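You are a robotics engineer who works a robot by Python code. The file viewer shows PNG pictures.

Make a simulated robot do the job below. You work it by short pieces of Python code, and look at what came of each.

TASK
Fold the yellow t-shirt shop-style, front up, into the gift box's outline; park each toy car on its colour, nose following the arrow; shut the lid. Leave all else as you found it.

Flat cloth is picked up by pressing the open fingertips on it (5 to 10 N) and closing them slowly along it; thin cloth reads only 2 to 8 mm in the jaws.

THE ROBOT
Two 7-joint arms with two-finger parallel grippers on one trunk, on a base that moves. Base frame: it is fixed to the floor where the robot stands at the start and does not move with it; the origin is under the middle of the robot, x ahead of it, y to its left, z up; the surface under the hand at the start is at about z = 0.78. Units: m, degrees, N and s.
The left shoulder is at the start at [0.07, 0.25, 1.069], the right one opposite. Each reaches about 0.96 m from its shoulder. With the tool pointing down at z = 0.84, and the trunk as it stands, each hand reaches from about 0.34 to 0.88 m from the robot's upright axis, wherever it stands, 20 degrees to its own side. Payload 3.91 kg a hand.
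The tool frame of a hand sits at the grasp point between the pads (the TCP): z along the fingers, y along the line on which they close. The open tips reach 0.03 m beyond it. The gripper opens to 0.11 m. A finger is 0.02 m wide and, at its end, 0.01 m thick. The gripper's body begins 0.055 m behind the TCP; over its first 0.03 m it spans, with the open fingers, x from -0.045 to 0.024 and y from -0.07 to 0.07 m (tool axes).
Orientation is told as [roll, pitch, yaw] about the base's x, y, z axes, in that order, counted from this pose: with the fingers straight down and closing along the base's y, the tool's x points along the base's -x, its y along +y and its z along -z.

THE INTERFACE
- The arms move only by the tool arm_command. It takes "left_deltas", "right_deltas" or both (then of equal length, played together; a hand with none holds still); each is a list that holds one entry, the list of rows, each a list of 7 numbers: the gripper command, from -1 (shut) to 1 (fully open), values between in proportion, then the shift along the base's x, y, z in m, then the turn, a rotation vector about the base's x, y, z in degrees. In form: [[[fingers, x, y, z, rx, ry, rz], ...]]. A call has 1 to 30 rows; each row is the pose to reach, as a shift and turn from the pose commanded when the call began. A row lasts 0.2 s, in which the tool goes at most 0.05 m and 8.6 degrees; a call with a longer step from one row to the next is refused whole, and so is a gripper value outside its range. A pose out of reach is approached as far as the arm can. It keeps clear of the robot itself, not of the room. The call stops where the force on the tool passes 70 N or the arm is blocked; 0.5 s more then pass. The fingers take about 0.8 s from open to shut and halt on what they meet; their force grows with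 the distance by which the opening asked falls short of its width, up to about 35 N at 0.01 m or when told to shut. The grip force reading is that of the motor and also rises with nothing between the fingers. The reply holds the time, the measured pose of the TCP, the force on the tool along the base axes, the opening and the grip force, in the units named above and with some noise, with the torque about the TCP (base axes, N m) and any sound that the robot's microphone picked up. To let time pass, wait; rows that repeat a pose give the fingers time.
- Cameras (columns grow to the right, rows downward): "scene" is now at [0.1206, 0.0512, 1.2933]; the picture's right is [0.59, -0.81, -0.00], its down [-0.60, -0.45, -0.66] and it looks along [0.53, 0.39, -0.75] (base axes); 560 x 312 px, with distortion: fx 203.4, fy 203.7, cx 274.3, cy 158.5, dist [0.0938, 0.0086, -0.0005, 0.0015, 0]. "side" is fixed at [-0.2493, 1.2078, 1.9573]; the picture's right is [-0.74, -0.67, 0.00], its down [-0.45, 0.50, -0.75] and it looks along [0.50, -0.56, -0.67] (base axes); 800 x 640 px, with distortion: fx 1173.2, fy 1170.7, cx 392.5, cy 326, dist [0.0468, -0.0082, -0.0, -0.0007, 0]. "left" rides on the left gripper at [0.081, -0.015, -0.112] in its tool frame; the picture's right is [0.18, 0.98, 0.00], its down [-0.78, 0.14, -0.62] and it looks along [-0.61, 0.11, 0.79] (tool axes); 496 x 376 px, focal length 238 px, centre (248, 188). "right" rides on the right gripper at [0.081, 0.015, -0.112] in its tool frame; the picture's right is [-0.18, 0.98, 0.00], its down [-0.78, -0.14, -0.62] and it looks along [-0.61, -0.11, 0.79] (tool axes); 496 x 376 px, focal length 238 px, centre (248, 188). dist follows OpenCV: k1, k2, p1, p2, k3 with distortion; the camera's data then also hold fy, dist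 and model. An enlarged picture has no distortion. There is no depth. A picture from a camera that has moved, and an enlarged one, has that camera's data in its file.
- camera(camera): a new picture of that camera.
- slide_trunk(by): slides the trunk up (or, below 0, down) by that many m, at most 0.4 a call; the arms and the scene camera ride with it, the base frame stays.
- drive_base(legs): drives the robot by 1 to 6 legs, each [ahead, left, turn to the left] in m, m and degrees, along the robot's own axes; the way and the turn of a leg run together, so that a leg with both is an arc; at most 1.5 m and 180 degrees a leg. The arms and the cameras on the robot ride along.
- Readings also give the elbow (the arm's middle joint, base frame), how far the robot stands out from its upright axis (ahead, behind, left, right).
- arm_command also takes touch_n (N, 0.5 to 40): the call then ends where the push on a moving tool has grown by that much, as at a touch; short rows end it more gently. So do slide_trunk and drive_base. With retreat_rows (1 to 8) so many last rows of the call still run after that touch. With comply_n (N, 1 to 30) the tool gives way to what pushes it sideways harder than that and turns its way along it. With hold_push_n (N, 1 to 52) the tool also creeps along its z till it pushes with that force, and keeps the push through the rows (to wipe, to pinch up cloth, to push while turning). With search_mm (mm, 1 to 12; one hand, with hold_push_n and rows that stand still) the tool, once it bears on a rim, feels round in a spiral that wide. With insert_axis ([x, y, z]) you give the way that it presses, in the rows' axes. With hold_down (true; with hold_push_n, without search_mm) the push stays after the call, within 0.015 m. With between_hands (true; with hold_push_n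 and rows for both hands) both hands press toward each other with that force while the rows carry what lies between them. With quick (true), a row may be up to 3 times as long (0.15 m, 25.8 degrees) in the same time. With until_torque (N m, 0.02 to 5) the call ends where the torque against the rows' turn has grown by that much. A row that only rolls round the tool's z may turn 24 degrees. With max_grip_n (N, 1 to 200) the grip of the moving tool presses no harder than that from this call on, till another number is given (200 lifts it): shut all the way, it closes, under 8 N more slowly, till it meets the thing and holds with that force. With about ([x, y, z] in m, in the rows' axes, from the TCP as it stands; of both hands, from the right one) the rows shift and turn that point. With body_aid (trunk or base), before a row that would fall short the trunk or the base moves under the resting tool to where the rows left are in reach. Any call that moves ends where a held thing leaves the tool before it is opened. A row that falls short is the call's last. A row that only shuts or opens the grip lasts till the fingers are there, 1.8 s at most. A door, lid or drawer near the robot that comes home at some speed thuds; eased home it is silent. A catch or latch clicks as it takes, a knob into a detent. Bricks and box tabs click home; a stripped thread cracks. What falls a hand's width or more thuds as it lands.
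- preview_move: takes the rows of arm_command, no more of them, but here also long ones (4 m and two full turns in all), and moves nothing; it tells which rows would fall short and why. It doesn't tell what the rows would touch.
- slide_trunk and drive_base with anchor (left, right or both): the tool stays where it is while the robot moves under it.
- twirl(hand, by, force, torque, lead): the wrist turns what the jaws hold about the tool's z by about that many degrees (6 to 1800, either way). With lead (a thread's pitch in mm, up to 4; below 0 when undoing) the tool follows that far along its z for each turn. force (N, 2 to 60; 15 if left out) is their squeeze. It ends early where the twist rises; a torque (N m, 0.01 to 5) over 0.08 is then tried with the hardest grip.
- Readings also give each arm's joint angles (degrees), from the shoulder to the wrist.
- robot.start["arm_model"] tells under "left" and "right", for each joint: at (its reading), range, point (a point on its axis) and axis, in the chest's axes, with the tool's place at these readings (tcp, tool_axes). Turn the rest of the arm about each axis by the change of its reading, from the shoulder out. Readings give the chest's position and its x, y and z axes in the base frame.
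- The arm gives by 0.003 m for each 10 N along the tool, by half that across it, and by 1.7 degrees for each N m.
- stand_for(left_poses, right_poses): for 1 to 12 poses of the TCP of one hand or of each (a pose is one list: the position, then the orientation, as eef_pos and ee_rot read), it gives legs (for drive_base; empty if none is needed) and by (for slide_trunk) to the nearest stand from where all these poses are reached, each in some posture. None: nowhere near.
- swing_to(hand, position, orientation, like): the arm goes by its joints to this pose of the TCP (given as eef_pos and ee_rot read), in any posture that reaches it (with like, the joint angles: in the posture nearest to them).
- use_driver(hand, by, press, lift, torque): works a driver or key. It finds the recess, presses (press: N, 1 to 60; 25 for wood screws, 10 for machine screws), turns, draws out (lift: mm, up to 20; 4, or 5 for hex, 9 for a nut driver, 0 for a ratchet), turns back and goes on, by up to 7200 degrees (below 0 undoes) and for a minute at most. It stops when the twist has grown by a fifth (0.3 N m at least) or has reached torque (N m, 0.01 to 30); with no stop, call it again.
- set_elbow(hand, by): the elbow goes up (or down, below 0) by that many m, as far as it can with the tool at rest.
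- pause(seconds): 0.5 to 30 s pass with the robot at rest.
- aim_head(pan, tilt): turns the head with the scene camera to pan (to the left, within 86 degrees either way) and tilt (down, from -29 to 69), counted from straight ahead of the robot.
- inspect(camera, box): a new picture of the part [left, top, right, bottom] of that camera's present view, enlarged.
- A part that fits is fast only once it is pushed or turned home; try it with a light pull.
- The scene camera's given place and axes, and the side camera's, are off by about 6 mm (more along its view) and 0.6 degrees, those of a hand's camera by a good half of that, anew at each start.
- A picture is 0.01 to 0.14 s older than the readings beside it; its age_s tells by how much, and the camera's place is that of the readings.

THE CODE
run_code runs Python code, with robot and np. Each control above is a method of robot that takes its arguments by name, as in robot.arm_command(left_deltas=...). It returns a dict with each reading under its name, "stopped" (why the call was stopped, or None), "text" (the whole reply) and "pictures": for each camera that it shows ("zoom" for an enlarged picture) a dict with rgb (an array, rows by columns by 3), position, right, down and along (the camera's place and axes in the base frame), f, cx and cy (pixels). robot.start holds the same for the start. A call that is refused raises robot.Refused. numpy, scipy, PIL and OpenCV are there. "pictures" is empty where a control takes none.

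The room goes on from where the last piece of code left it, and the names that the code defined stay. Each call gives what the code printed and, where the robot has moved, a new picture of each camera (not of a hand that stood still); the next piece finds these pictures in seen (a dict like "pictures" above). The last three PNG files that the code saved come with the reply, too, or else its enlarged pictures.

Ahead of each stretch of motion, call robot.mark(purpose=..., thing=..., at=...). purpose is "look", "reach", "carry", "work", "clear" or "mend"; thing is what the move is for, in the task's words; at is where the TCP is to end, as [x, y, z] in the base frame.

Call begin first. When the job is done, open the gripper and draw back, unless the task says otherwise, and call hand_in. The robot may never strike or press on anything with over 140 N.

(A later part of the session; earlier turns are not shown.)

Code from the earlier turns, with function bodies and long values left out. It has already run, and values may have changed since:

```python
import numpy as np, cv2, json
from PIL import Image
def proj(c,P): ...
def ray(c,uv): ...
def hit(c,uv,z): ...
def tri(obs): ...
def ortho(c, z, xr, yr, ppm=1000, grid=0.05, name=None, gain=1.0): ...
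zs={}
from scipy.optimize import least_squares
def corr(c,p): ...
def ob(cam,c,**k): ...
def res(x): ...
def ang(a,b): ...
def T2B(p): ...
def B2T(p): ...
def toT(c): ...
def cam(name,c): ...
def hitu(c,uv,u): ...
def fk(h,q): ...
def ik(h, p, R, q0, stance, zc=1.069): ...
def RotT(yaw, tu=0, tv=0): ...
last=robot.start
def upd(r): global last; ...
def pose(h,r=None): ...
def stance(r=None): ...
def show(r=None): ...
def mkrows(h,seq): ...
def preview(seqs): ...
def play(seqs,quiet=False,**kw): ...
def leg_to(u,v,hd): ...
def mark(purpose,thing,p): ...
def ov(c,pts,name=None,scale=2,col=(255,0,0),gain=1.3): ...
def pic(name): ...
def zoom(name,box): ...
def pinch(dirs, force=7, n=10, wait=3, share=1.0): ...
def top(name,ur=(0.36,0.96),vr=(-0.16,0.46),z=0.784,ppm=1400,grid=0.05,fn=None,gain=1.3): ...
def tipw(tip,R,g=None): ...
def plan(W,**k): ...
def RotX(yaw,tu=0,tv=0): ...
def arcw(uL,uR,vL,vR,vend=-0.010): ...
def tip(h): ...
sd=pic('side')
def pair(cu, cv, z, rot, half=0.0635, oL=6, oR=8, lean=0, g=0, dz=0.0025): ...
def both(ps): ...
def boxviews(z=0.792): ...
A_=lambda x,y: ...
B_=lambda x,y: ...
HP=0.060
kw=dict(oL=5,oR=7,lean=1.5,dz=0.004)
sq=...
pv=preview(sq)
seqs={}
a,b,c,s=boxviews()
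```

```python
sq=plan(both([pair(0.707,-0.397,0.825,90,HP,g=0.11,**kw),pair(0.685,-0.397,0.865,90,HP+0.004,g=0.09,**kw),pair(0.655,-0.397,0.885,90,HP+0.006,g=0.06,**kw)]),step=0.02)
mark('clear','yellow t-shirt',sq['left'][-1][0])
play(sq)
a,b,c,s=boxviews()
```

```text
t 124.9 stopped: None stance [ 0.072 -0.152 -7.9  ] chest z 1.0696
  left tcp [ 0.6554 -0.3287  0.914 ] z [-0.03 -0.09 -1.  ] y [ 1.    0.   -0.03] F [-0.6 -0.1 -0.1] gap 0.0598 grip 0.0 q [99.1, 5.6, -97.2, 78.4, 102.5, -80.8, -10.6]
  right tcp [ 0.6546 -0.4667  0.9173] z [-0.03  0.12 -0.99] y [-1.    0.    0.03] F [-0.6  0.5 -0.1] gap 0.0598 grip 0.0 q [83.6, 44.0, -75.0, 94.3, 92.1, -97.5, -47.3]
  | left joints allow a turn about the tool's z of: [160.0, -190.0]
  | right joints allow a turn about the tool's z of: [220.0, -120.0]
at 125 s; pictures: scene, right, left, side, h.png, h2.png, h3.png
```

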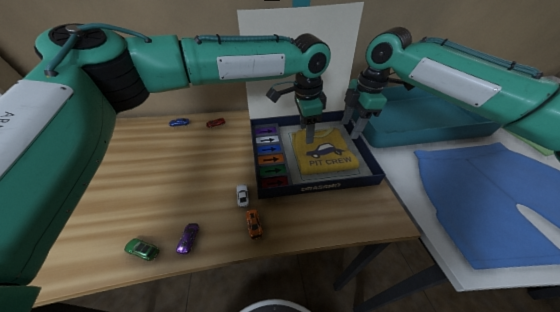

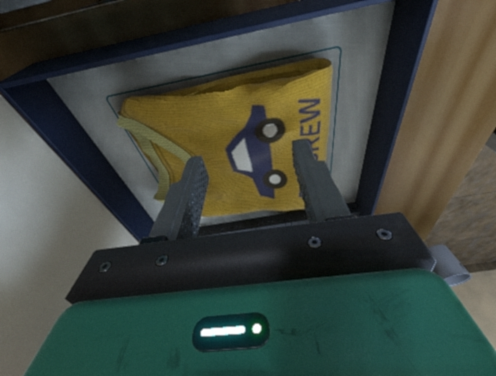

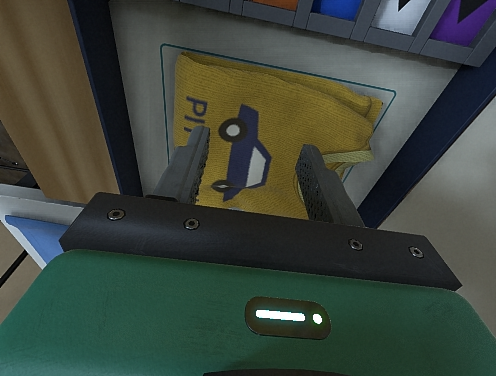

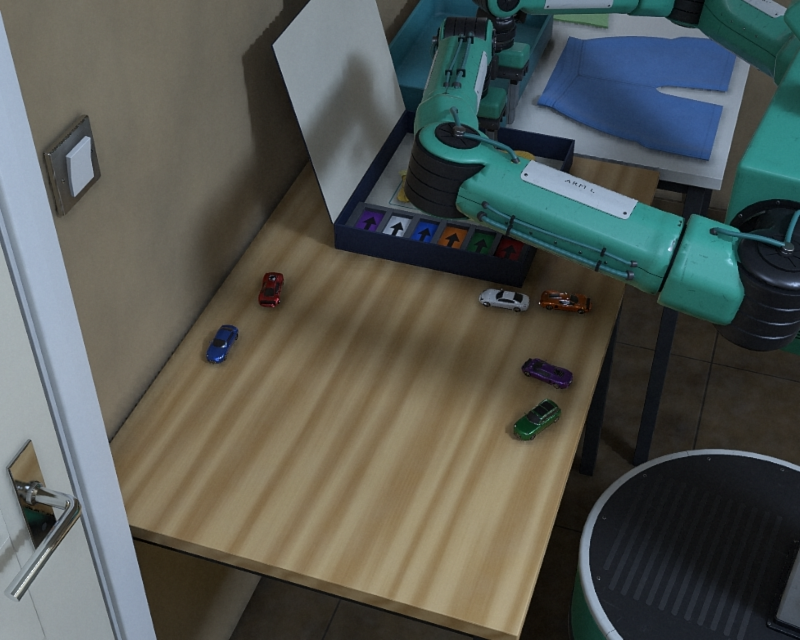

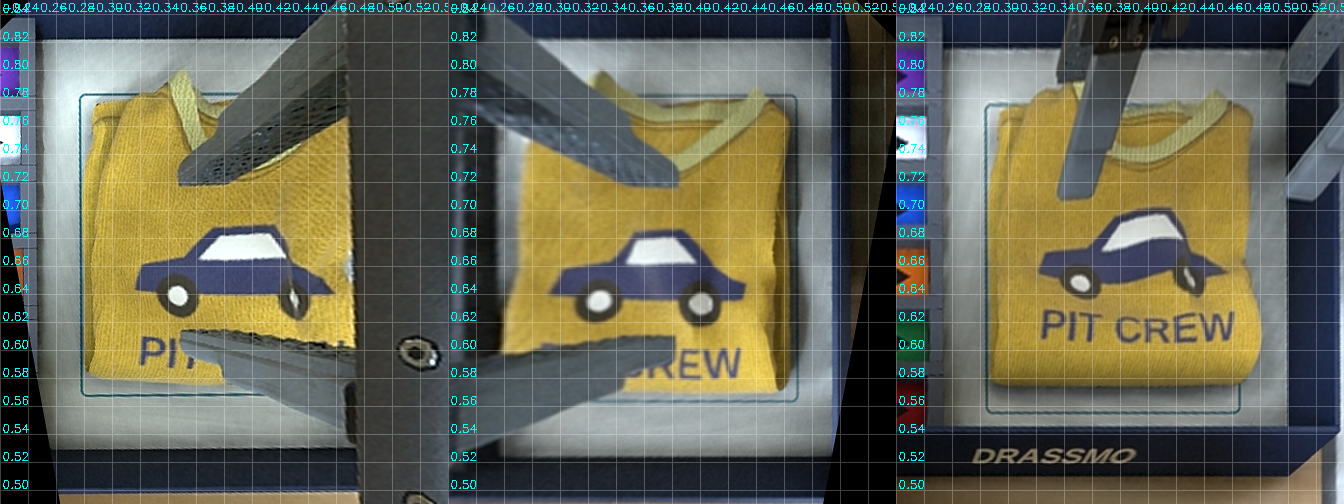

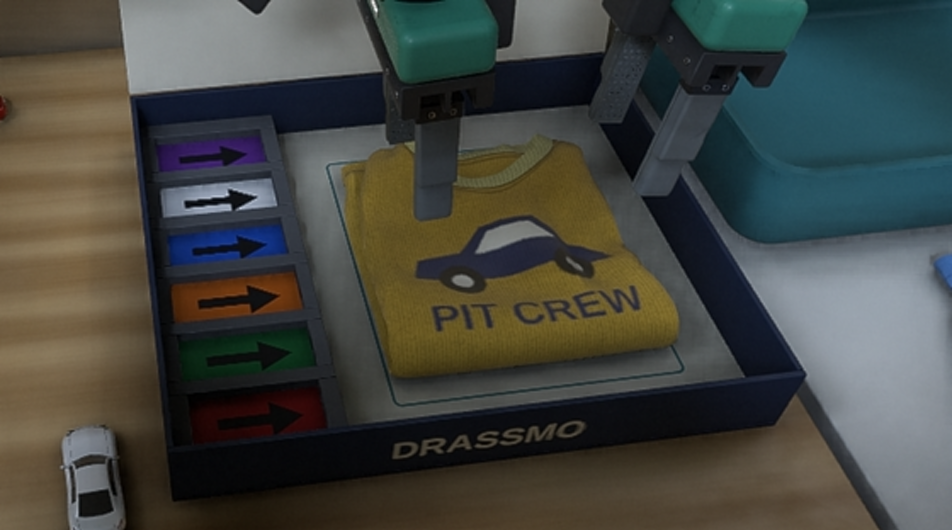

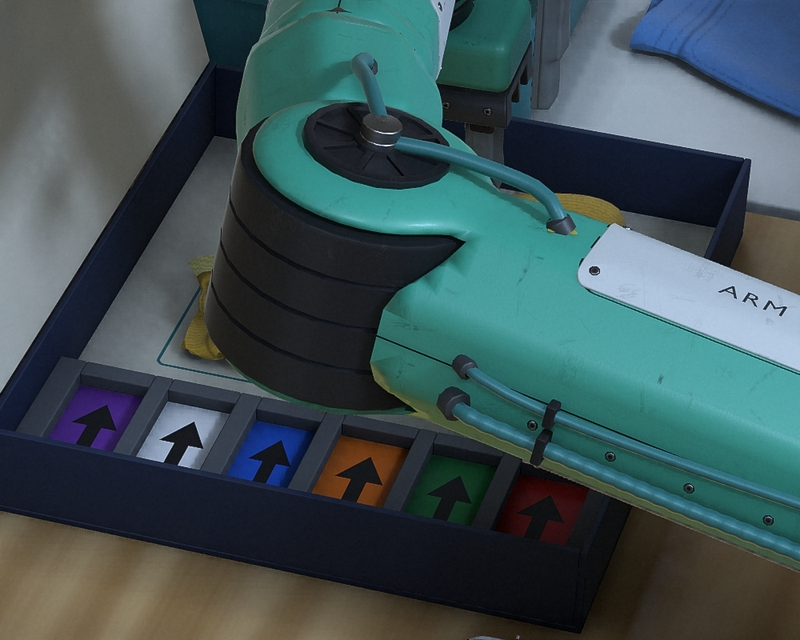

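```python
a=zoom('left',[150,30,410,227]); b=zoom('right',[95,35,355,232]); c=zoom('scene',[282,115,372,185])
Image.fromarray(np.hstack([cv2.resize(a['rgb'],None,fx=1.4,fy=1.4),cv2.resize(b['rgb'],None,fx=1.4,fy=1.4)])).save('h.png')
Image.fromarray(c['rgb']).save('h2.png')
```

```text
at 125 s; pictures: h.png, h2.png
```

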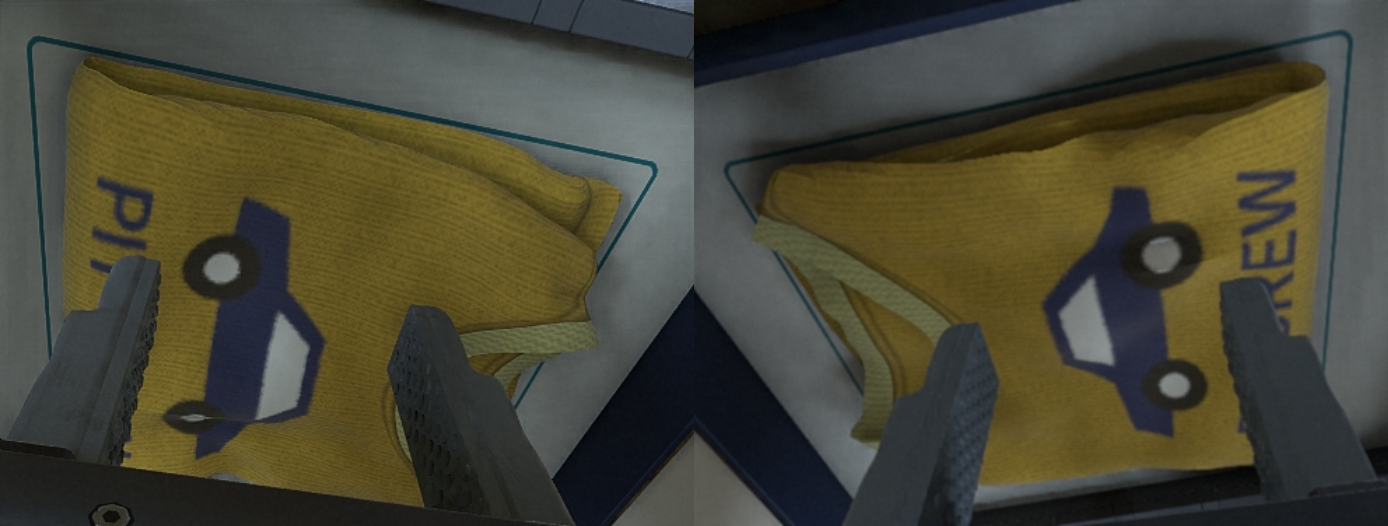

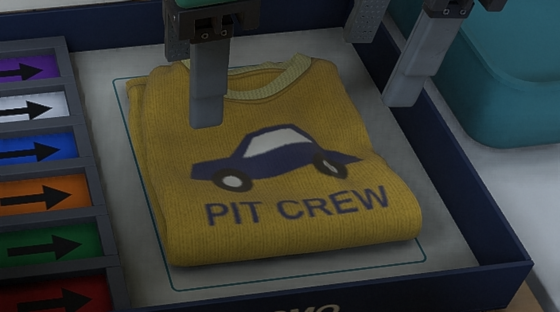

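```python
OC={'NL':(0.561,-0.3085,0.785),'FL':(0.784,-0.3085,0.785),'FR':(0.784,-0.4925,0.785),'NR':(0.561,-0.4925,0.785)}
def reg(c,obs,sp=0.005,sr=0.5):
    f=lambda x:np.r_[np.concatenate([(proj(corr(c,x),P)-np.array(uv))/1.5 for P,uv in obs]),x[:3]/sp,x[3:]/np.radians(sr)]
    x=least_squares(f,np.zeros(6)).x; print('reg',x[:3],np.degrees(x[3:]),np.abs(f(x)[:-6]).max()); return corr(c,x)
a2=reg(a,[(OC['NL'],A_(28,36)),(OC['FL'],A_(660,165))]); b2=reg(b,[(OC['FR'],B_(723,164)),(OC['NR'],B_(1352,30))]); c2=reg(c,[(OC['FL'],(112,78)),(OC['NL'],(178,288)),(OC['NR'],(428,261))])
for n,o in {'L wheel':[(a2,A_(222,268)),(b2,B_(1174,385)),(c2,(232,181))],'R wheel':[(a2,A_(195,418)),(b2,B_(1160,255)),(c2,(331,168))],
 'P':[(a2,A_(98,178)),(c2,(210,226))],'W':[(b2,B_(1237,173)),(c2,(387,188))],'Wb':[(b2,B_(1295,172)),(c2,(384,206))],'L collar tip':[(a2,A_(598,346)),(b2,B_(851,435))],'R collar tip':[(b2,B_(751,237)),(c2,(298,53))],
 'car R end':[(a2,A_(196,458)),(b2,B_(1144,188)),(c2,(363,160))],'roof':[(a2,A_(310,415)),(b2,B_(1042,305)),(c2,(293,124))]}.items():
    print(n,tri(o))
print('fold L',hit(a2,A_(70,85),0.797),'fold R',hit(b2,B_(1327,85),0.803),'left edge',hit(a2,A_(400,119),0.79),'right edge',hit(b2,B_(1150,85),0.79),'hem L',hit(a2,A_(622,188),0.79))
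```

```text
reg [-0.0033 -0.0072  0.0009] [-0.3085  0.0979 -0.3312] 0.23354014815858667
reg [-0.0001 -0.0046 -0.0015] [-0.2043  0.0335 -0.0801] 0.10788147481541917
reg [-0.0003  0.0041  0.0007] [-0.3329  0.0374 -0.1777] 1.7329584945024596
L wheel (array([ 0.6356, -0.3675,  0.8061]), [0.0007, 0.0003, 0.0008])
R wheel (array([ 0.6335, -0.44  ,  0.8129]), [0.0009, 0.0011, 0.0012])
P (array([ 0.5906, -0.3379,  0.8138]), [0.0009, 0.0009])
W (array([ 0.6051, -0.4684,  0.8174]), [0.0018, 0.0018])
Wb (array([ 0.5877, -0.4621,  0.8162]), [0.001, 0.001])
L collar tip (array([ 0.7877, -0.3718,  0.8076]), [0.0004, 0.0004])
R collar tip (array([ 0.7835, -0.4686,  0.7947]), [0.0006, 0.0006])
car R end (array([ 0.6366, -0.466 ,  0.8131]), [0.0005, 0.0002, 0.0005])
roof (array([ 0.6821, -0.4274,  0.8127]), [0.0012, 0.0004, 0.001])
fold L [ 0.5776 -0.3172  0.797 ] fold R [ 0.574  -0.4835  0.803 ] left edge [ 0.6874 -0.3092  0.79  ] right edge [ 0.6291 -0.4903  0.79  ] hem L [ 0.7726 -0.3169  0.79  ]
at 125 s; pictures: none, as the robot has not moved
```

```python
c=zoom('scene',[238,112,312,200]); s=zoom('side',[330,190,465,285])
Image.fromarray(cv2.resize(c['rgb'],None,fx=2.3,fy=2.3,interpolation=cv2.INTER_CUBIC)).save('h2.png');Image.fromarray(s['rgb']).save('h3.png')
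def toolcam(h,cc=None):
    cc=dict(cc or pic(h)); p,R=pose(h)
    cc['position']=R.T@(cc['position']-p)
    for k in('right','down','along'): cc[k]=R.T@cc[k]
    return cc
tc=toolcam('left'); print(tc['position'])
for uv in[(98,193),(427,235),(60,245),(462,287)]: print(uv,hitu(tc,uv,0.024))
zf=zoom('left',[130,110,380,240]); tz=toolcam('left',zf)
Image.fromarray(cv2.resize(zf['rgb'],None,fx=2,fy=2,interpolation=cv2.INTER_CUBIC)).save('h.png')
```

```text
[ 0.082  -0.0155 -0.1134]
(98, 193) [ 0.024  -0.0556 -0.0522]
(427, 235) [ 0.024   0.0657 -0.0515]
(60, 245) [ 0.024  -0.055  -0.0735]
(462, 287) [ 0.024   0.0638 -0.0731]
at 125 s; pictures: h2.png, h3.png, h.png
```

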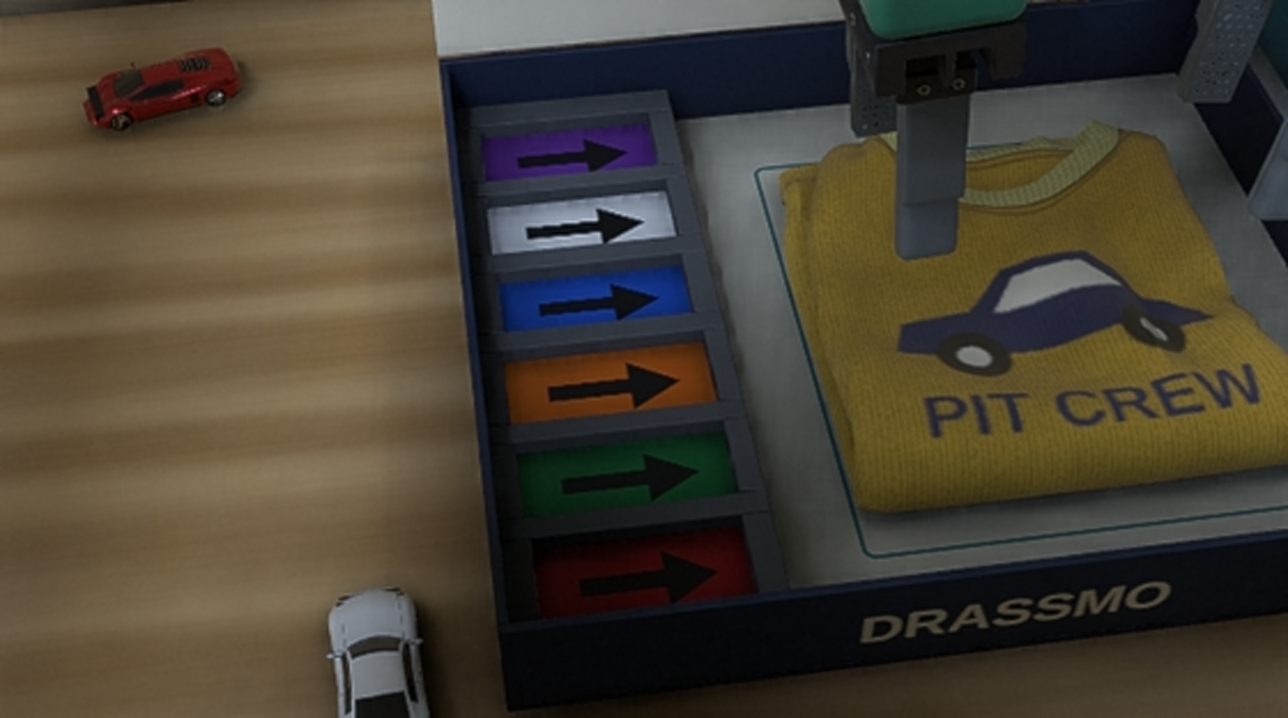

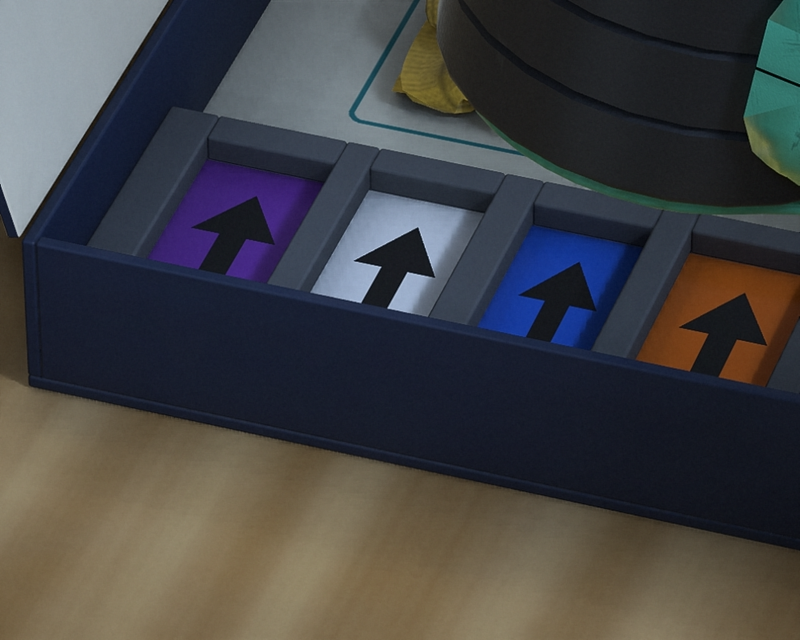

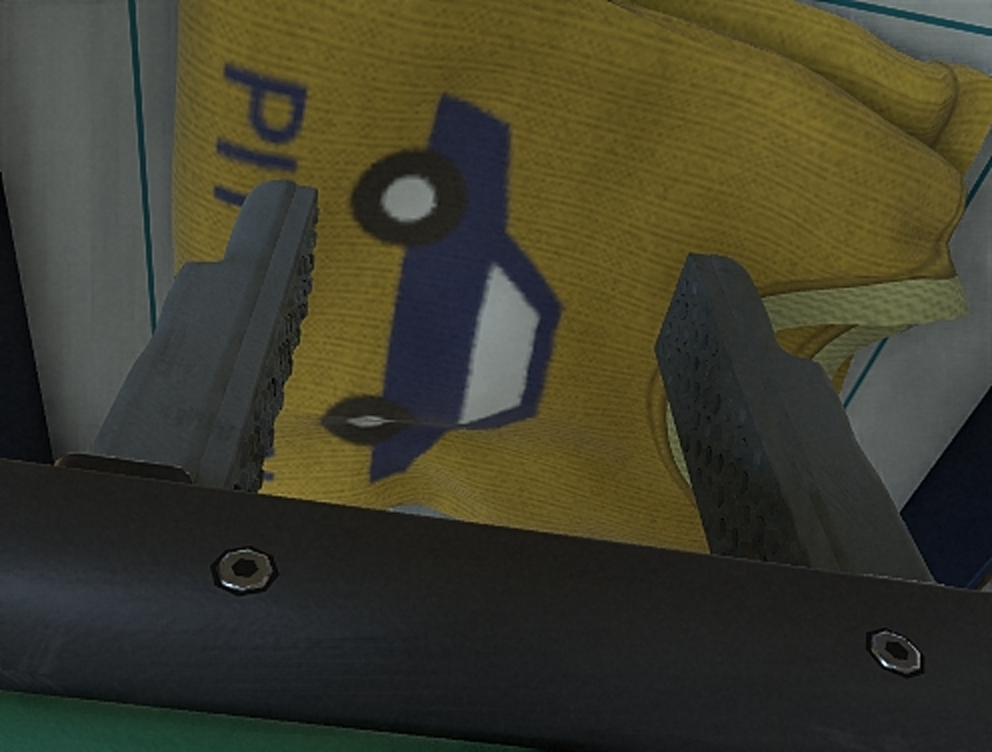

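```python
for n,uv in dict(Ltip=(318,189),Ltip_out=(250,195),Lstep_in=(226,260),Lstep_out=(183,264),Lbase=(90,452),Rtip=(690,254),Rtip_out=(745,272),Rstep_in=(779,348),Rstep_out=(820,368),Rbase=(935,580)).items():
    print(n,hitu(tz,(uv[0]/2,uv[1]/2),0.01))
print('far corner',hitu(tz,(655/2,349/2),-0.01))
zr=zoom('right',[115,110,365,240]); tzr=toolcam('right',zr)
Image.fromarray(cv2.resize(zr['rgb'],None,fx=2,fy=2,interpolation=cv2.INTER_CUBIC)).save('h.png')
tr_=toolcam('right'); tl_=toolcam('left')
for nm,t,uvs in[('L',tl_,[(116,215),(191,225),(355,245),(416,253)]),('R',tr_,[(104,267),(162,261),(314,242),(384,235),(88,245),(402,212)])]:
    for uv in uvs: print(nm,uv,hitu(t,uv,0.024))
sb=s
for n,uv in dict(fl_far=(209,158),top_far=(220,116),top_near=(347,142),div_near=(381,149),strip_far=(173,107),w_fl=(369,190),w_topnear=(505,174),b_top=(544,183),b_fl=(533,223)).items(): print(n,hit(sb,uv,0.798),hit(sb,uv,0.806))
```

```text
Ltip [ 0.01   -0.0292  0.0416]
Ltip_out [ 0.01   -0.0397  0.035 ]
Lstep_in [ 0.01   -0.0391  0.0124]
Lstep_out [ 0.01   -0.0446  0.0093]
Lbase [ 0.01   -0.0446 -0.0336]
Rtip [0.01   0.0381 0.0405]
Rtip_out [0.01   0.0476 0.037 ]
Rstep_in [0.01   0.0473 0.0121]
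Rstep_out [0.01   0.0529 0.008 ]
Rbase [ 0.01    0.0536 -0.0362]
far corner [-0.01    0.0375  0.0392]
L (116, 215) [ 0.024  -0.0463 -0.0608]
L (191, 225) [ 0.024  -0.0234 -0.0611]
L (355, 245) [ 0.024   0.0321 -0.0611]
L (416, 253) [ 0.024   0.055  -0.0614]
R (104, 267) [ 0.024  -0.043  -0.0679]
R (162, 261) [ 0.024  -0.0234 -0.0682]
R (314, 242) [ 0.024   0.0228 -0.0677]
R (384, 235) [ 0.024   0.0419 -0.068 ]
R (88, 245) [ 0.024  -0.0545 -0.0576]
R (402, 212) [ 0.024   0.0504 -0.0604]
fl_far [ 0.8086 -0.2623  0.798 ] [ 0.8046 -0.2521  0.806 ]
top_far [ 0.8124 -0.282   0.798 ] [ 0.8085 -0.2717  0.806 ]
top_near [ 0.7743 -0.2816  0.798 ] [ 0.7707 -0.2713  0.806 ]
div_near [ 0.7642 -0.2814  0.798 ] [ 0.7606 -0.2711  0.806 ]
strip_far [ 0.8265 -0.2819  0.798 ] [ 0.8225 -0.2715  0.806 ]
w_fl [ 0.7611 -0.2622  0.798 ] [ 0.7575 -0.252   0.806 ]
w_topnear [ 0.7275 -0.2812  0.798 ] [ 0.7242 -0.2709  0.806 ]
b_top [ 0.7159 -0.2806  0.798 ] [ 0.7126 -0.2703  0.806 ]
b_fl [ 0.7131 -0.2621  0.798 ] [ 0.7098 -0.2519  0.806 ]
at 125 s; pictures: h.png
```

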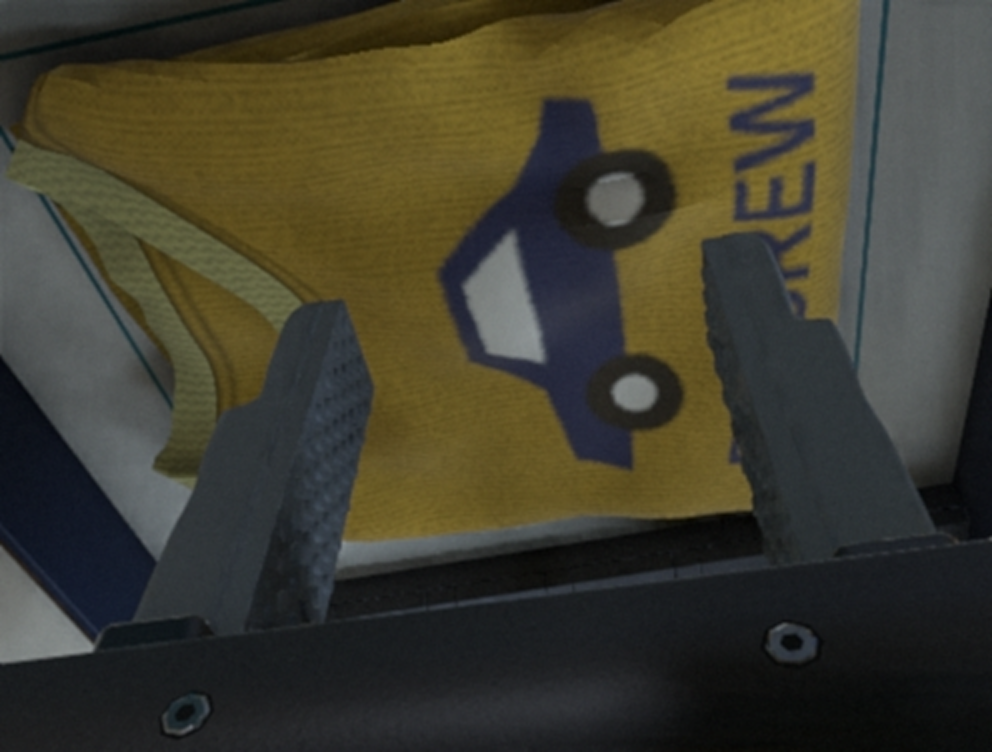

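```python
g=0.0598/2; G=0.055
H=lambda x,y:(x/2,y/2)
def feats(q):
    xs,zs_,s1,s2,h,zr_,xt=q
    return {'left':[(tz,(xt,-g,0.03),H(318,189),1),(tz,(xt,g,0.03),H(690,254),1),(tz,(-xt,g,0.03),H(655,349),1.5),(tz,(xs,-s2,zs_),H(245,570),1),(tz,(xs,s2,zs_),H(895,652),1),
               (tl_,(xs,-s1,zs_),(116,215),1),(tl_,(xs,s1,zs_),(416,253),1),(tl_,(0.024,-h,zr_),(98,193),2),(tl_,(0.024,h,zr_),(427,235),2),
               (tl_,(xt,-G,0.03),(170,121),1.5),(tl_,(xt,G,0.03),(339,151),1.5),(tl_,(-xt,G,0.03),(330,172),2)],
            'right':[(tzr,(xt,-g,0.03),H(342,300),1),(tzr,(xt,g,0.03),H(703,241),1),(tzr,(-xt,-g,0.03),H(374,385),1.5),(tzr,(xs,-s2,zs_),H(186,715),1),(tzr,(xs,s2,zs_),H(792,643),1),
               (tr_,(xs,-s1,zs_),(104,267),1),(tr_,(xs,s1,zs_),(384,235),1),(tr_,(0.024,-h,zr_),(88,245),2),(tr_,(0.024,h,zr_),(402,212),2),
               (tr_,(xt,-G,0.03),(166,162),1.5),(tr_,(xt,G,0.03),(331,135),1.5),(tr_,(-xt,-G,0.03),(176,178),2)]}
def f(x):
    F=feats(x[12:]); r=[]
    for i,h in enumerate(('left','right')):
        p=x[6*i:6*i+6]
        for c_,P,uv,sg in F[h]: r+=list((proj(corr(c_,p),P)-np.array(uv))/sg)
        r+=list(p[:3]/0.004)+list(p[3:]/np.radians(0.4))
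    r+=[(x[12]-0.0245)/0.001,(x[17]+0.055)/0.003,(x[18]-0.01)/0.001]
    return np.array(r)
so=least_squares(f,np.r_[np.zeros(12),0.024,-0.065,0.045,0.025,0.056,-0.055,0.01])
HC={'left':so.x[:6],'right':so.x[6:12]}
for h in HC: print(h,HC[h][:3],np.degrees(HC[h][3:]))
print(so.x[12:]); print(np.round(f(so.x),1))
def hcam(h,cT,r=None):
    p,R=pose(h,r); x=HC[h]; return corr(cT,np.r_[R@x[:3],R@x[3:]])
tz2=corr(tz,HC['left'])
for n,uv in dict(Ltip=(318,189),Ltip_out=(250,195),Lstep_in=(226,260),Lstep_out=(183,264),Lbase=(90,452),Rtip=(690,254),Rtip_out=(745,272),Rstep_in=(779,348),Rstep_out=(820,368),Rbase=(935,580)).items():
    print(n,hitu(tz2,(uv[0]/2,uv[1]/2),0.01))
a3=hcam('left',a);b3=hcam('right',b)
print('outline by left',hit(a3,A_(28,36),0.785),hit(a3,A_(660,165),0.785),'by right',hit(b3,B_(723,164),0.788),hit(b3,B_(1352,30),0.788))
```

```text
left [-0.0078 -0.0017  0.0054] [ 0.283  -0.2446 -0.0133]
right [0.0017 0.0007 0.0036] [-0.043   0.1126 -0.1687]
[ 0.0237 -0.0625  0.044   0.0241  0.0528 -0.0545  0.0091]
[ 0.3  0.9 -0.8 -0.2 -0.1 -0.8  0.1  0.3 -0.3  0.4  0.6 -0.5  0.4 -0.5 -0.5 -1.3  0.3  0.1 -0.8  0.2  0.9 -0.4 -0.2  0.5 -1.9 -0.4  1.4  0.7 -0.6
 -0.   0.6 -0.7 -0.9  0.1 -0.3  0.3 -0.6 -0.7 -0.   0.7  0.2 -0.4  0.4 -0.3  1.9  2.1  0.2 -0.5 -0.2 -0.5  0.6 -0.3 -0.3  2.3  0.4  0.2  0.9 -0.1
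  0.3 -0.4 -0.8  0.2 -0.9]
Ltip [ 0.01   -0.0299  0.0287]
Ltip_out [ 0.01   -0.0392  0.0228]
Lstep_in [ 0.01   -0.0386  0.003 ]
Lstep_out [ 0.01   -0.0435  0.0002]
Lbase [ 0.01   -0.0433 -0.0376]
Rtip [0.01   0.0295 0.0281]
Rtip_out [0.01  0.038 0.025]
Rstep_in [0.01   0.0379 0.0032]
Rstep_out [ 0.01    0.0429 -0.0004]
Rbase [ 0.01    0.0439 -0.0394]
outline by left [ 0.5639 -0.3082  0.785 ] [ 0.7814 -0.3066  0.785 ] by right [ 0.78   -0.4898  0.788 ] [ 0.5619 -0.4908  0.788 ]
at 125 s; pictures: none, as the robot has not moved
```

```python
C_=lambda x,y:(x/2.3,y/2.3)
c3=reg(c,[(OC['FL'],C_(755,170)),(OC['NL'],C_(866,558))]+[((u,-0.250,0.798),C_(*uv)) for u,uv in[(0.7898,(627,152)),(0.743,(644,222)),(0.6962,(660,298)),(0.6477,(680,381)),(0.6012,(699,471)),(0.5523,(719,572))]])
for n,l,r_ in[('purple',(481,140),(647,122)),('white',(487,208),(664,190)),('blue',(500,282),(680,265)),('orange',(505,362),(702,340)),('green',(517,452),(723,432)),('red',(533,540),(740,525))]:
    p1,p2=hit(c3,C_(*l),0.798),hit(c3,C_(*r_),0.798); print(n,p1,p2,'len',p1[1]-p2[1],'mid',(p1[1]+p2[1])/2)
sb=cam('side',zs['s_bays'])
print('dividers',[np.round(hit(sb,uv,0.806)[0],4) for uv in[(151,240),(232,256),(251,260),(328,276),(352,281),(424,295),(446,299),(530,316),(550,320),(650,341),(733,358)]])
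ims=[]
CAR0={'blue':(0.899,0.105),'red':(0.882,-0.035),'green':(0.424,0.105),'purple':(0.433,0.012),'white':(0.535,-0.112),'orange':(0.443,-0.148)}
ZC={}
for n,(u,v) in CAR0.items():
    uv=proj(sd,(u,v,0.79)); ZC[n]=zoom('side',[uv[0]-67,uv[1]-54,uv[0]+67,uv[1]+54])
    ims.append(ortho(ZC[n],0.790,(u-0.05,u+0.05),(v-0.05,v+0.05),ppm=4400,grid=0.02,gain=1.6))
Image.fromarray(np.vstack([np.hstack(ims[:3]),np.hstack(ims[3:])])).save('h.png')
```

```text
reg [-0.001   0.0004  0.0013] [-0.0547 -0.0811 -0.1497] 0.6874828957811587
purple [ 0.8089 -0.1836  0.798 ] [ 0.8103 -0.2613  0.798 ] len 0.0777854167110559 mid -0.22245715281039502
white [ 0.7621 -0.1825  0.798 ] [ 0.7621 -0.262   0.798 ] len 0.07948097380717828 mid -0.22221441643437154
blue [ 0.7148 -0.1841  0.798 ] [ 0.7136 -0.2614  0.798 ] len 0.07729636348254726 mid -0.22275331408491514
orange [ 0.6684 -0.1821  0.798 ] [ 0.6687 -0.2633  0.798 ] len 0.08125514861271535 mid -0.22270513994527658
green [ 0.6206 -0.1824  0.798 ] [ 0.6188 -0.2632  0.798 ] len 0.08073501357195839 mid -0.22281071934952015
red [ 0.5777 -0.1843  0.798 ] [ 0.5732 -0.2615  0.798 ] len 0.07714182737060887 mid -0.22290557274035075
dividers [np.float64(0.8096), np.float64(0.7704), np.float64(0.7612), np.float64(0.7242), np.float64(0.7128), np.float64(0.6788), np.float64(0.6686), np.float64(0.6293), np.float64(0.6201), np.float64(0.5738), np.float64(0.536)]
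at 125 s; pictures: h.png
```

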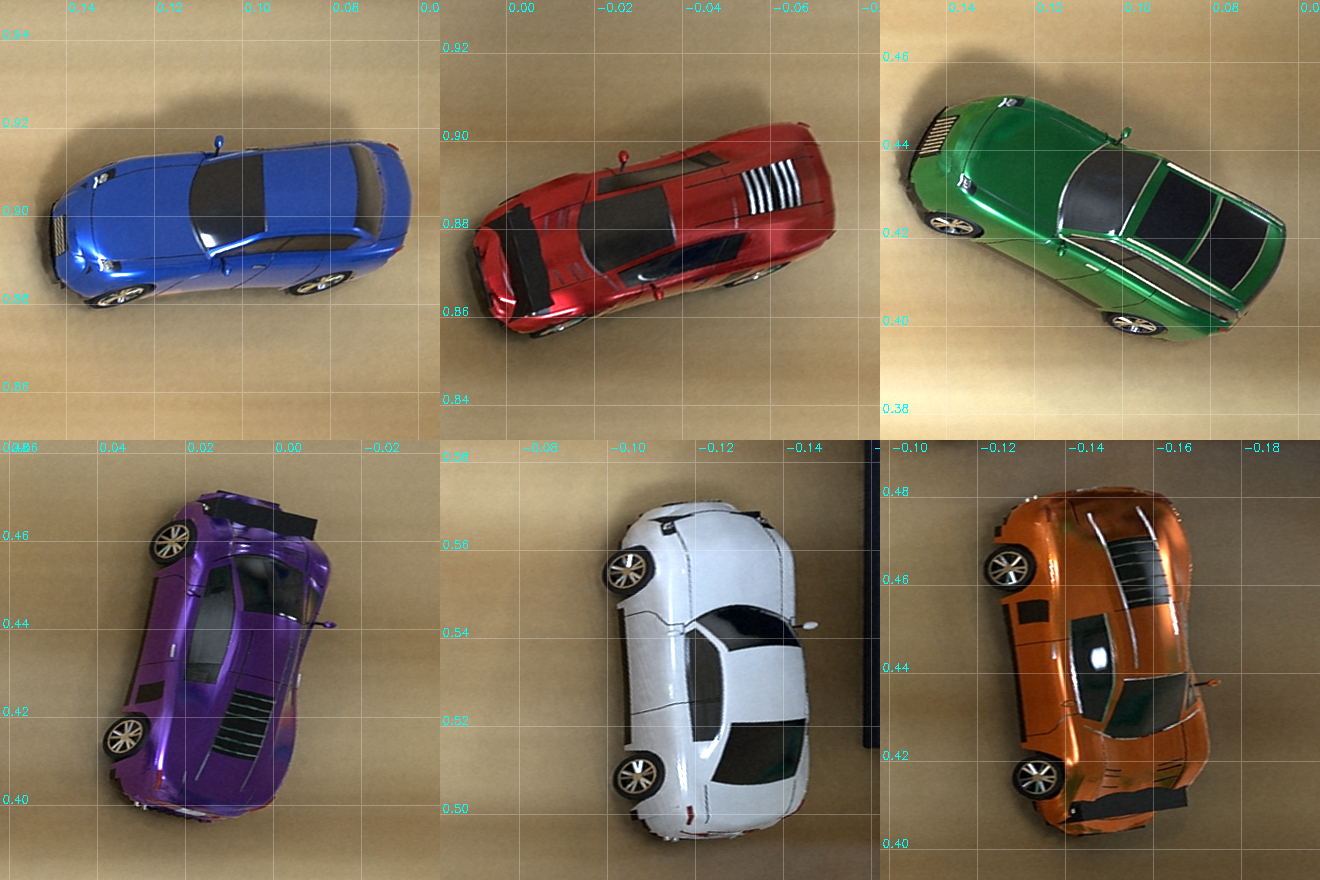

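```python
HEAD={'blue':93.4,'red':104.5,'green':61.1,'purple':-13.6,'white':2.2,'orange':187.9}
BAY={'purple':0.7900,'white':0.7427,'blue':0.6958,'orange':0.6490,'green':0.6018,'red':0.5549}
BV=-0.2226
st=stance(); qL=np.array(last['left_joint angles'])
for zc in(1.069,1.13,1.17):
  print(zc)
  for n,p,R,j7 in [('blue',(0.897,0.105,0.787),RotT(-86.6,8),-70),('bay blue',(0.696,BV,0.806),RotT(90),160),('red',(0.88,-0.035,0.787),RotT(104.5,4),130),('bay red',(0.555,BV,0.806),RotT(-90),0),
          ('green',(0.424,0.105,0.787),RotT(61),130),('purple',(0.433,0.012,0.787),RotT(-13.6),70),('bay purple',(0.79,BV,0.806),RotT(-90,7),-30),('orange',(0.443,-0.148,0.787),RotT(188),-70),('white',(0.535,-0.112,0.787),RotT(2),80)]:
    q0=qL.copy();q0[6]=j7
    q,e,pts=ik('left',tipw(p,R)[0],R,q0,st,zc); print('  ',n,np.round(q),round(e,1),'elbow',np.round(pts[3],2))
zl=zoom('side',[262,0,420,255]); zl2=zoom('scene',[228,0,375,130])
```

```text
1.069
   blue [  91.   36. -106.   56.   96.  -72.  -58.] 0.0 elbow [0.53 0.25 1.07]
   bay blue [  95.   15. -104.   82.   97.  -78.  163.] 0.0 elbow [0.57 0.12 1.1 ]
   red [  91.   23. -105.   53.   97.  -76.  142.] 0.0 elbow [0.56 0.17 1.07]
   bay red [  97.   18. -104.  106.   93.  -76.    5.] 0.0 elbow [0.57 0.14 1.11]
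   green [ 100.   76. -115.  142.   83.  -79.  134.] 21.3 elbow [0.34 0.45 1.08]
   purple [  93.   56. -108.  142.   81.  -80.   80.] 8.4 elbow [0.45 0.37 1.08]
   bay purple [  94.   11. -105.   66.   94.  -75.  -27.] 0.0 elbow [0.57 0.09 1.09]
   orange [  96.   26. -107.  130.   85.  -76.  -60.] 0.0 elbow [0.56 0.19 1.1 ]
   white [  96.   34. -107.  120.   87.  -75.   95.] 0.0 elbow [0.54 0.25 1.1 ]
1.13
   blue [  86.   34. -106.   53.   95.  -67.  -59.] 0.0 elbow [0.54 0.24 1.11]
   bay blue [  90.   14. -107.   80.   94.  -74.  163.] 0.0 elbow [0.57 0.11 1.13]
   red [  86.   21. -106.   50.   96.  -71.  141.] 0.0 elbow [0.56 0.16 1.1 ]
   bay red [  92.   17. -108.  105.   87.  -72.    6.] 0.0 elbow [0.57 0.13 1.14]
   green [  85.   75. -114.  142.   68.  -74.  139.] 6.1 elbow [0.34 0.45 1.11]
   purple [  88.   55. -115.  141.   68.  -74.   83.] 0.0 elbow [0.46 0.37 1.12]
   bay purple [  89.   10. -107.   64.   91.  -71.  -27.] 0.0 elbow [0.57 0.08 1.12]
   orange [  90.   25. -112.  127.   76.  -73.  -60.] 0.0 elbow [0.56 0.18 1.12]
   white [  90.   33. -111.  118.   80.  -72.   96.] 0.0 elbow [0.54 0.24 1.13]
1.17
   blue [  83.   33. -106.   50.   95.  -64.  -60.] 0.0 elbow [0.54 0.23 1.12]
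   bay blue [  87.   13. -108.   78.   92.  -71.  162.] 0.0 elbow [0.57 0.1  1.15]
   red [  83.   20. -106.   47.   96.  -69.  140.] 0.0 elbow [0.56 0.15 1.12]
   bay red [  89.   16. -111.  103.   84.  -70.    6.] 0.0 elbow [0.57 0.12 1.16]
   green [  82.   73. -118.  140.   60.  -70.  142.] 0.0 elbow [0.35 0.44 1.14]
   purple [  83.   54. -118.  138.   62.  -71.   84.] 0.0 elbow [0.46 0.36 1.13]
   bay purple [  86.    9. -109.   61.   90.  -68.  -28.] 0.0 elbow [0.57 0.07 1.14]
   orange [  86.   24. -115.  125.   71.  -71.  -59.] 0.0 elbow [0.56 0.18 1.14]
   white [  87.   32. -113.  116.   76.  -69.   97.] 0.0 elbow [0.54 0.23 1.14]
at 125 s; pictures: 242_zoom.png, 243_zoom.png
```

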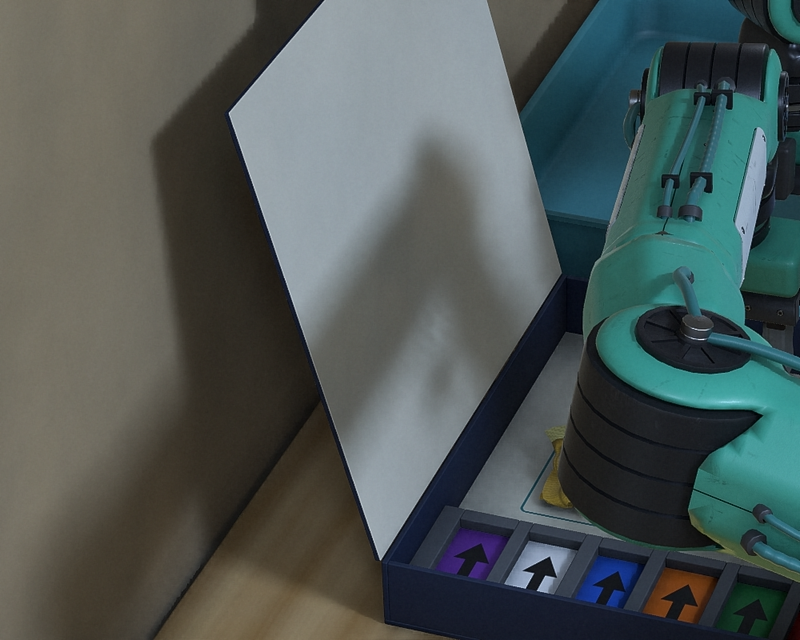

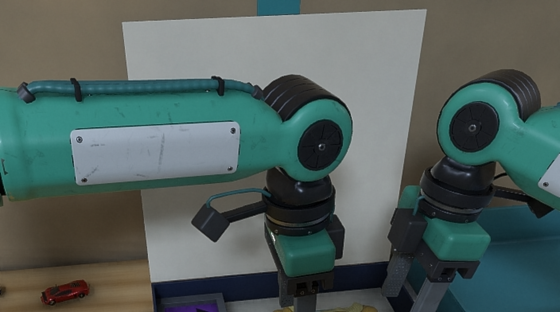

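```python
print('lid corner',tri([(zl,(229,113)),(zl2,(122,22))]),'hinge',tri([(zl,(381,560)),(zl2,(152,283))]))
mark('reach','orange toy car',(0.443,-0.148,0.818))
upd(robot.slide_trunk(by=0.11,anchor='left'))
R=RotT(-172.1)
sq=plan({'left':[tipw((0.52,-0.21,0.882),RotT(-140),0.055),tipw((0.45,-0.152,0.862),RotT(-168),0.052),tipw((0.443,-0.148,0.828),R,0.052)]})
pv=preview(sq);print(pv); assert 'every row' in pv
play(sq)
def lcam(box=None):
    return hcam('left',zoom('left',box) if box else pic('left'))
def toolview(zpl,name='h.png',h='left',rx=0.055,ry=0.04,ppm=8000,gain=1.7,save=True):
    # picture of the plane z=zpl about the fingertips, in the hand's level axes: right = tool -x, up = tool y
    p,R=pose(h); t=p+0.03*R[:,2]
    ex=R[:,0].copy(); ex[2]=0; ex/=np.linalg.norm(ex); ex=-ex; ey=np.cross([0,0,1.],ex)
    o=np.array([t[0],t[1],zpl]); c0=lcam()
    uv=proj(c0,np.array([o+a*ex+b*ey for a in(-rx,rx) for b in(-ry,ry)]))
    c1=lcam([max(0,uv[:,0].min()),max(0,uv[:,1].min()),min(496,uv[:,0].max()),min(376,uv[:,1].max())])
    W=int(2*rx*ppm);Hh=int(2*ry*ppm)
    X=(np.arange(W)-W/2)/ppm;Y=(Hh/2-np.arange(Hh))/ppm
    m=proj(c1,o+X[None,:,None]*ex+Y[:,None,None]*ey).astype(np.float32)
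    im=np.clip(cv2.remap(np.ascontiguousarray(c1['rgb']),m[...,0],m[...,1],cv2.INTER_CUBIC).astype(float)*gain,0,255).astype(np.uint8)
    ov_=im.copy()
    for k in range(-6,7):
        col=(0,255,255) if k==0 else (255,255,255)
        cv2.line(ov_,(int(W/2+k*0.01*ppm),0),(int(W/2+k*0.01*ppm),Hh),col,1); cv2.line(ov_,(0,int(Hh/2+k*0.01*ppm)),(W,int(Hh/2+k*0.01*ppm)),col,1)
    im=cv2.addWeighted(im,0.65,ov_,0.35,0)
    if save: Image.fromarray(im).save(name)
    def back(px,py,z=None):
        P=o+(px-W/2)/ppm*ex+(Hh/2-py)/ppm*ey
        if z is not None: C=c1['position']; P=C+(P-C)*(z-C[2])/(zpl-C[2])
        return P
    C=c1['position']-o
    print('view centre',o,'right dir',ex,'camera over it',np.array([C@ex,C@ey,C[2]]))
    return back
bk=toolview(0.791)
```

```text
lid corner (array([ 0.9061, -0.1679,  1.1327]), [0.0, 0.0]) hinge (array([ 0.8266, -0.1685,  0.8321]), [0.0013, 0.0013])
every row is in reach
t 130.3 stopped: None stance [ 0.072 -0.152 -7.9  ] chest z 1.1804
  left tcp [ 0.4433 -0.147   0.8587] z [ 0. -0. -1.] y [ 0.14 -0.99  0.  ] F [-0.2 -0.1  0.3] gap 0.0508 grip 0.1 q [91.7, 23.7, -115.5, 128.3, 74.9, -69.7, -57.5]
  right tcp [ 0.6551 -0.4671  1.0276] z [-0.03  0.12 -0.99] y [-1.    0.    0.03] F [-0.2  0.4 -0.1] gap 0.0598 grip 0.1 q [83.7, 44.1, -75.4, 94.2, 92.2, -97.2, -47.5]
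  | left joints allow a turn about the tool's z of: [120.0, -250.0]
view centre [ 0.4433 -0.1471  0.791 ] right dir [-0.9905 -0.1374 -0.    ] camera over it [-0.0729 -0.0177  0.1757]
at 130 s; pictures: scene, right, left, side, h.png
```

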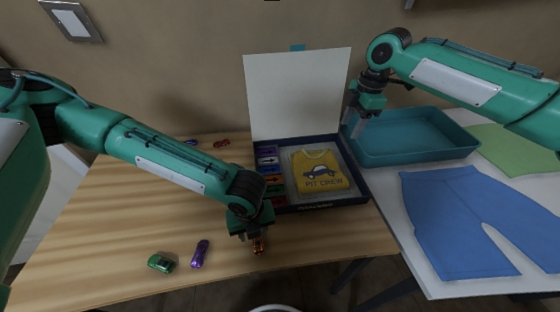

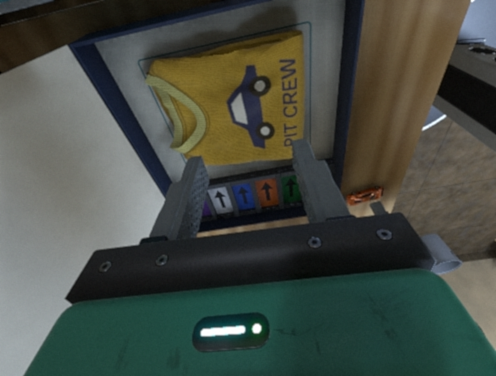

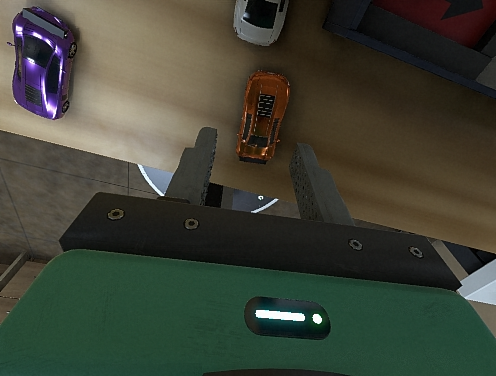

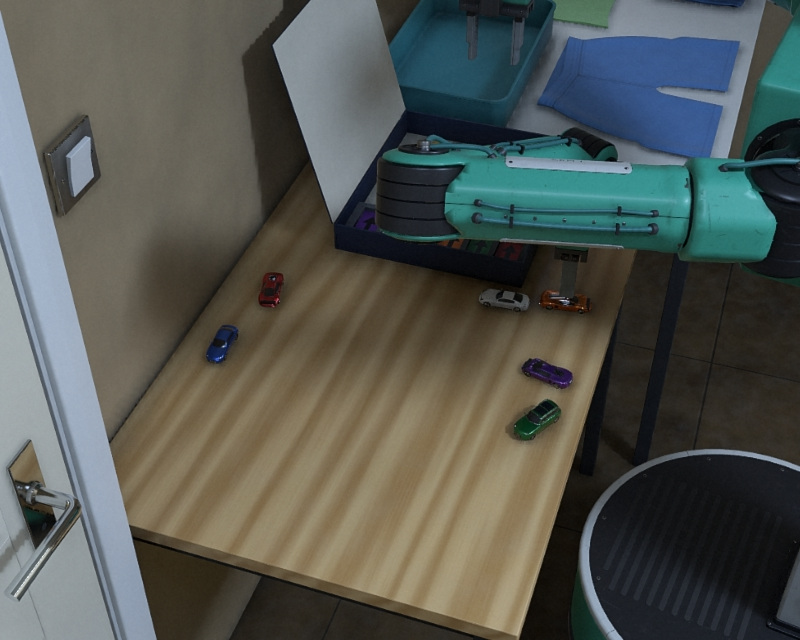

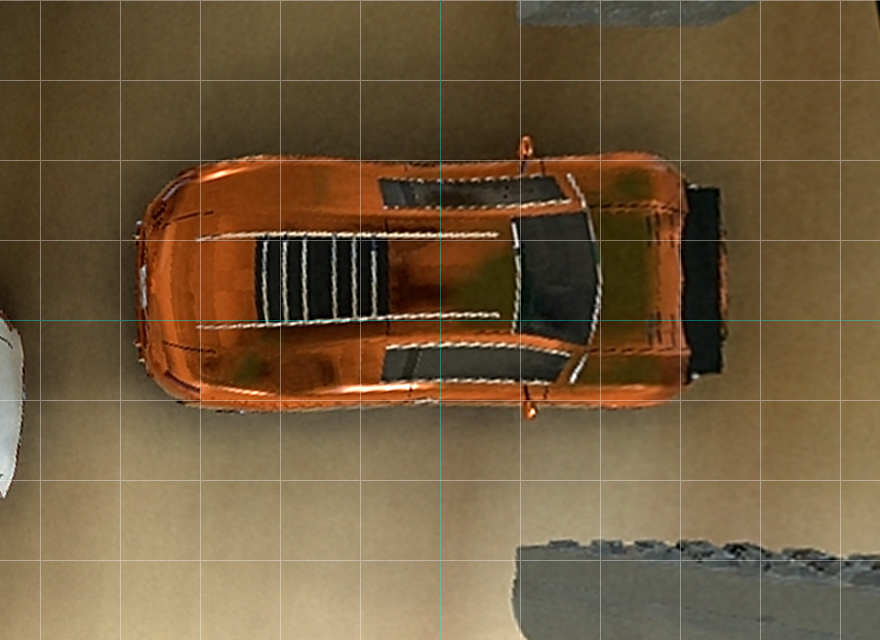

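```python
def pick(name,c,R,ztip=0.788,g=0.046):
    mark('reach',name+' toy car',tipw((c[0],c[1],ztip),R)[0])
    play(plan({'left':[tipw((c[0],c[1],0.812),R,g),tipw((c[0],c[1],ztip),R,g)]},step=0.014),quiet=True)
    p,Rr=pose('left')
    play({'left':[(p,Rr,0.0)]},max_grip_n=12)
def carry(name,via,R,bay=None,z=0.824):
    u=BAY[name] if bay is None else bay[0]; v=BV if bay is None else bay[1]
    t=tip('left'); R0_=pose('left')[1]
    ws=[tipw(t+(0,0,0.03),R0_,0)]+[tipw(p,r_,0) for p,r_ in via]+[tipw((u,v,0.852),R,0),tipw((u,v,z),R,0)]
    sq=plan({'left':ws},step=0.03)
    pv=preview(sq); print(len(sq['left']),pv); assert 'every row' in pv
    mark('carry',name+' toy car',tipw((u,v,0.807),R)[0])
    play(sq)
cc=bk(444,281.5); print(cc)
pick('orange',cc,RotT(-172.1))
assert last['left_finger_gap']>0.02
carry('orange',[((0.47,-0.165,0.86),RotT(-158)),((0.60,-0.215,0.866),RotT(-105))],RotT(-90))
bk=toolview(0.806)
```

```text
[ 0.4435 -0.1519  0.791 ]
t 133.0 stopped: None stance [ 0.072 -0.152 -7.9  ] chest z 1.1805
  left tcp [ 0.4428 -0.1523  0.818 ] z [-0.  0. -1.] y [ 0.14 -0.99 -0.  ] F [0.1 0.1 0.3] gap 0.0346 grip 10.2 q [87.4, 21.8, -118.0, 124.8, 70.2, -68.3, -56.9]
  right tcp [ 0.655  -0.467   1.0275] z [-0.03  0.12 -0.99] y [-1.    0.    0.03] F [-0.   0.2 -0.2] gap 0.0598 grip 0.0 q [83.7, 44.1, -75.4, 94.2, 92.2, -97.2, -47.5]
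  | left joints allow a turn about the tool's z of: [120.0, -260.0]
15 every row is in reach
t 136.4 stopped: None stance [ 0.072 -0.152 -7.9  ] chest z 1.1781
  left tcp [ 0.6495 -0.2225  0.8532] z [ 0.  0. -1.] y [ 1. -0.  0.] F [-0.2 -0.4  0. ] gap 0.0346 grip 9.8 q [88.2, 16.1, -107.3, 89.4, 88.1, -72.3, -8.4]
  right tcp [ 0.655  -0.4672  1.0274] z [-0.03  0.12 -0.99] y [-1.    0.    0.03] F [-0.1  0.8 -0.2] gap 0.0598 grip 0.1 q [83.2, 44.0, -74.3, 94.3, 91.8, -98.0, -47.3]
  | left joints allow a turn about the tool's z of: [160.0, -180.0]
view centre [ 0.6495 -0.2224  0.806 ] right dir [-0.0017 -1.     -0.    ] camera over it [-0.0735 -0.0171  0.1556]
at 136 s; pictures: scene, left, side, h.png
```

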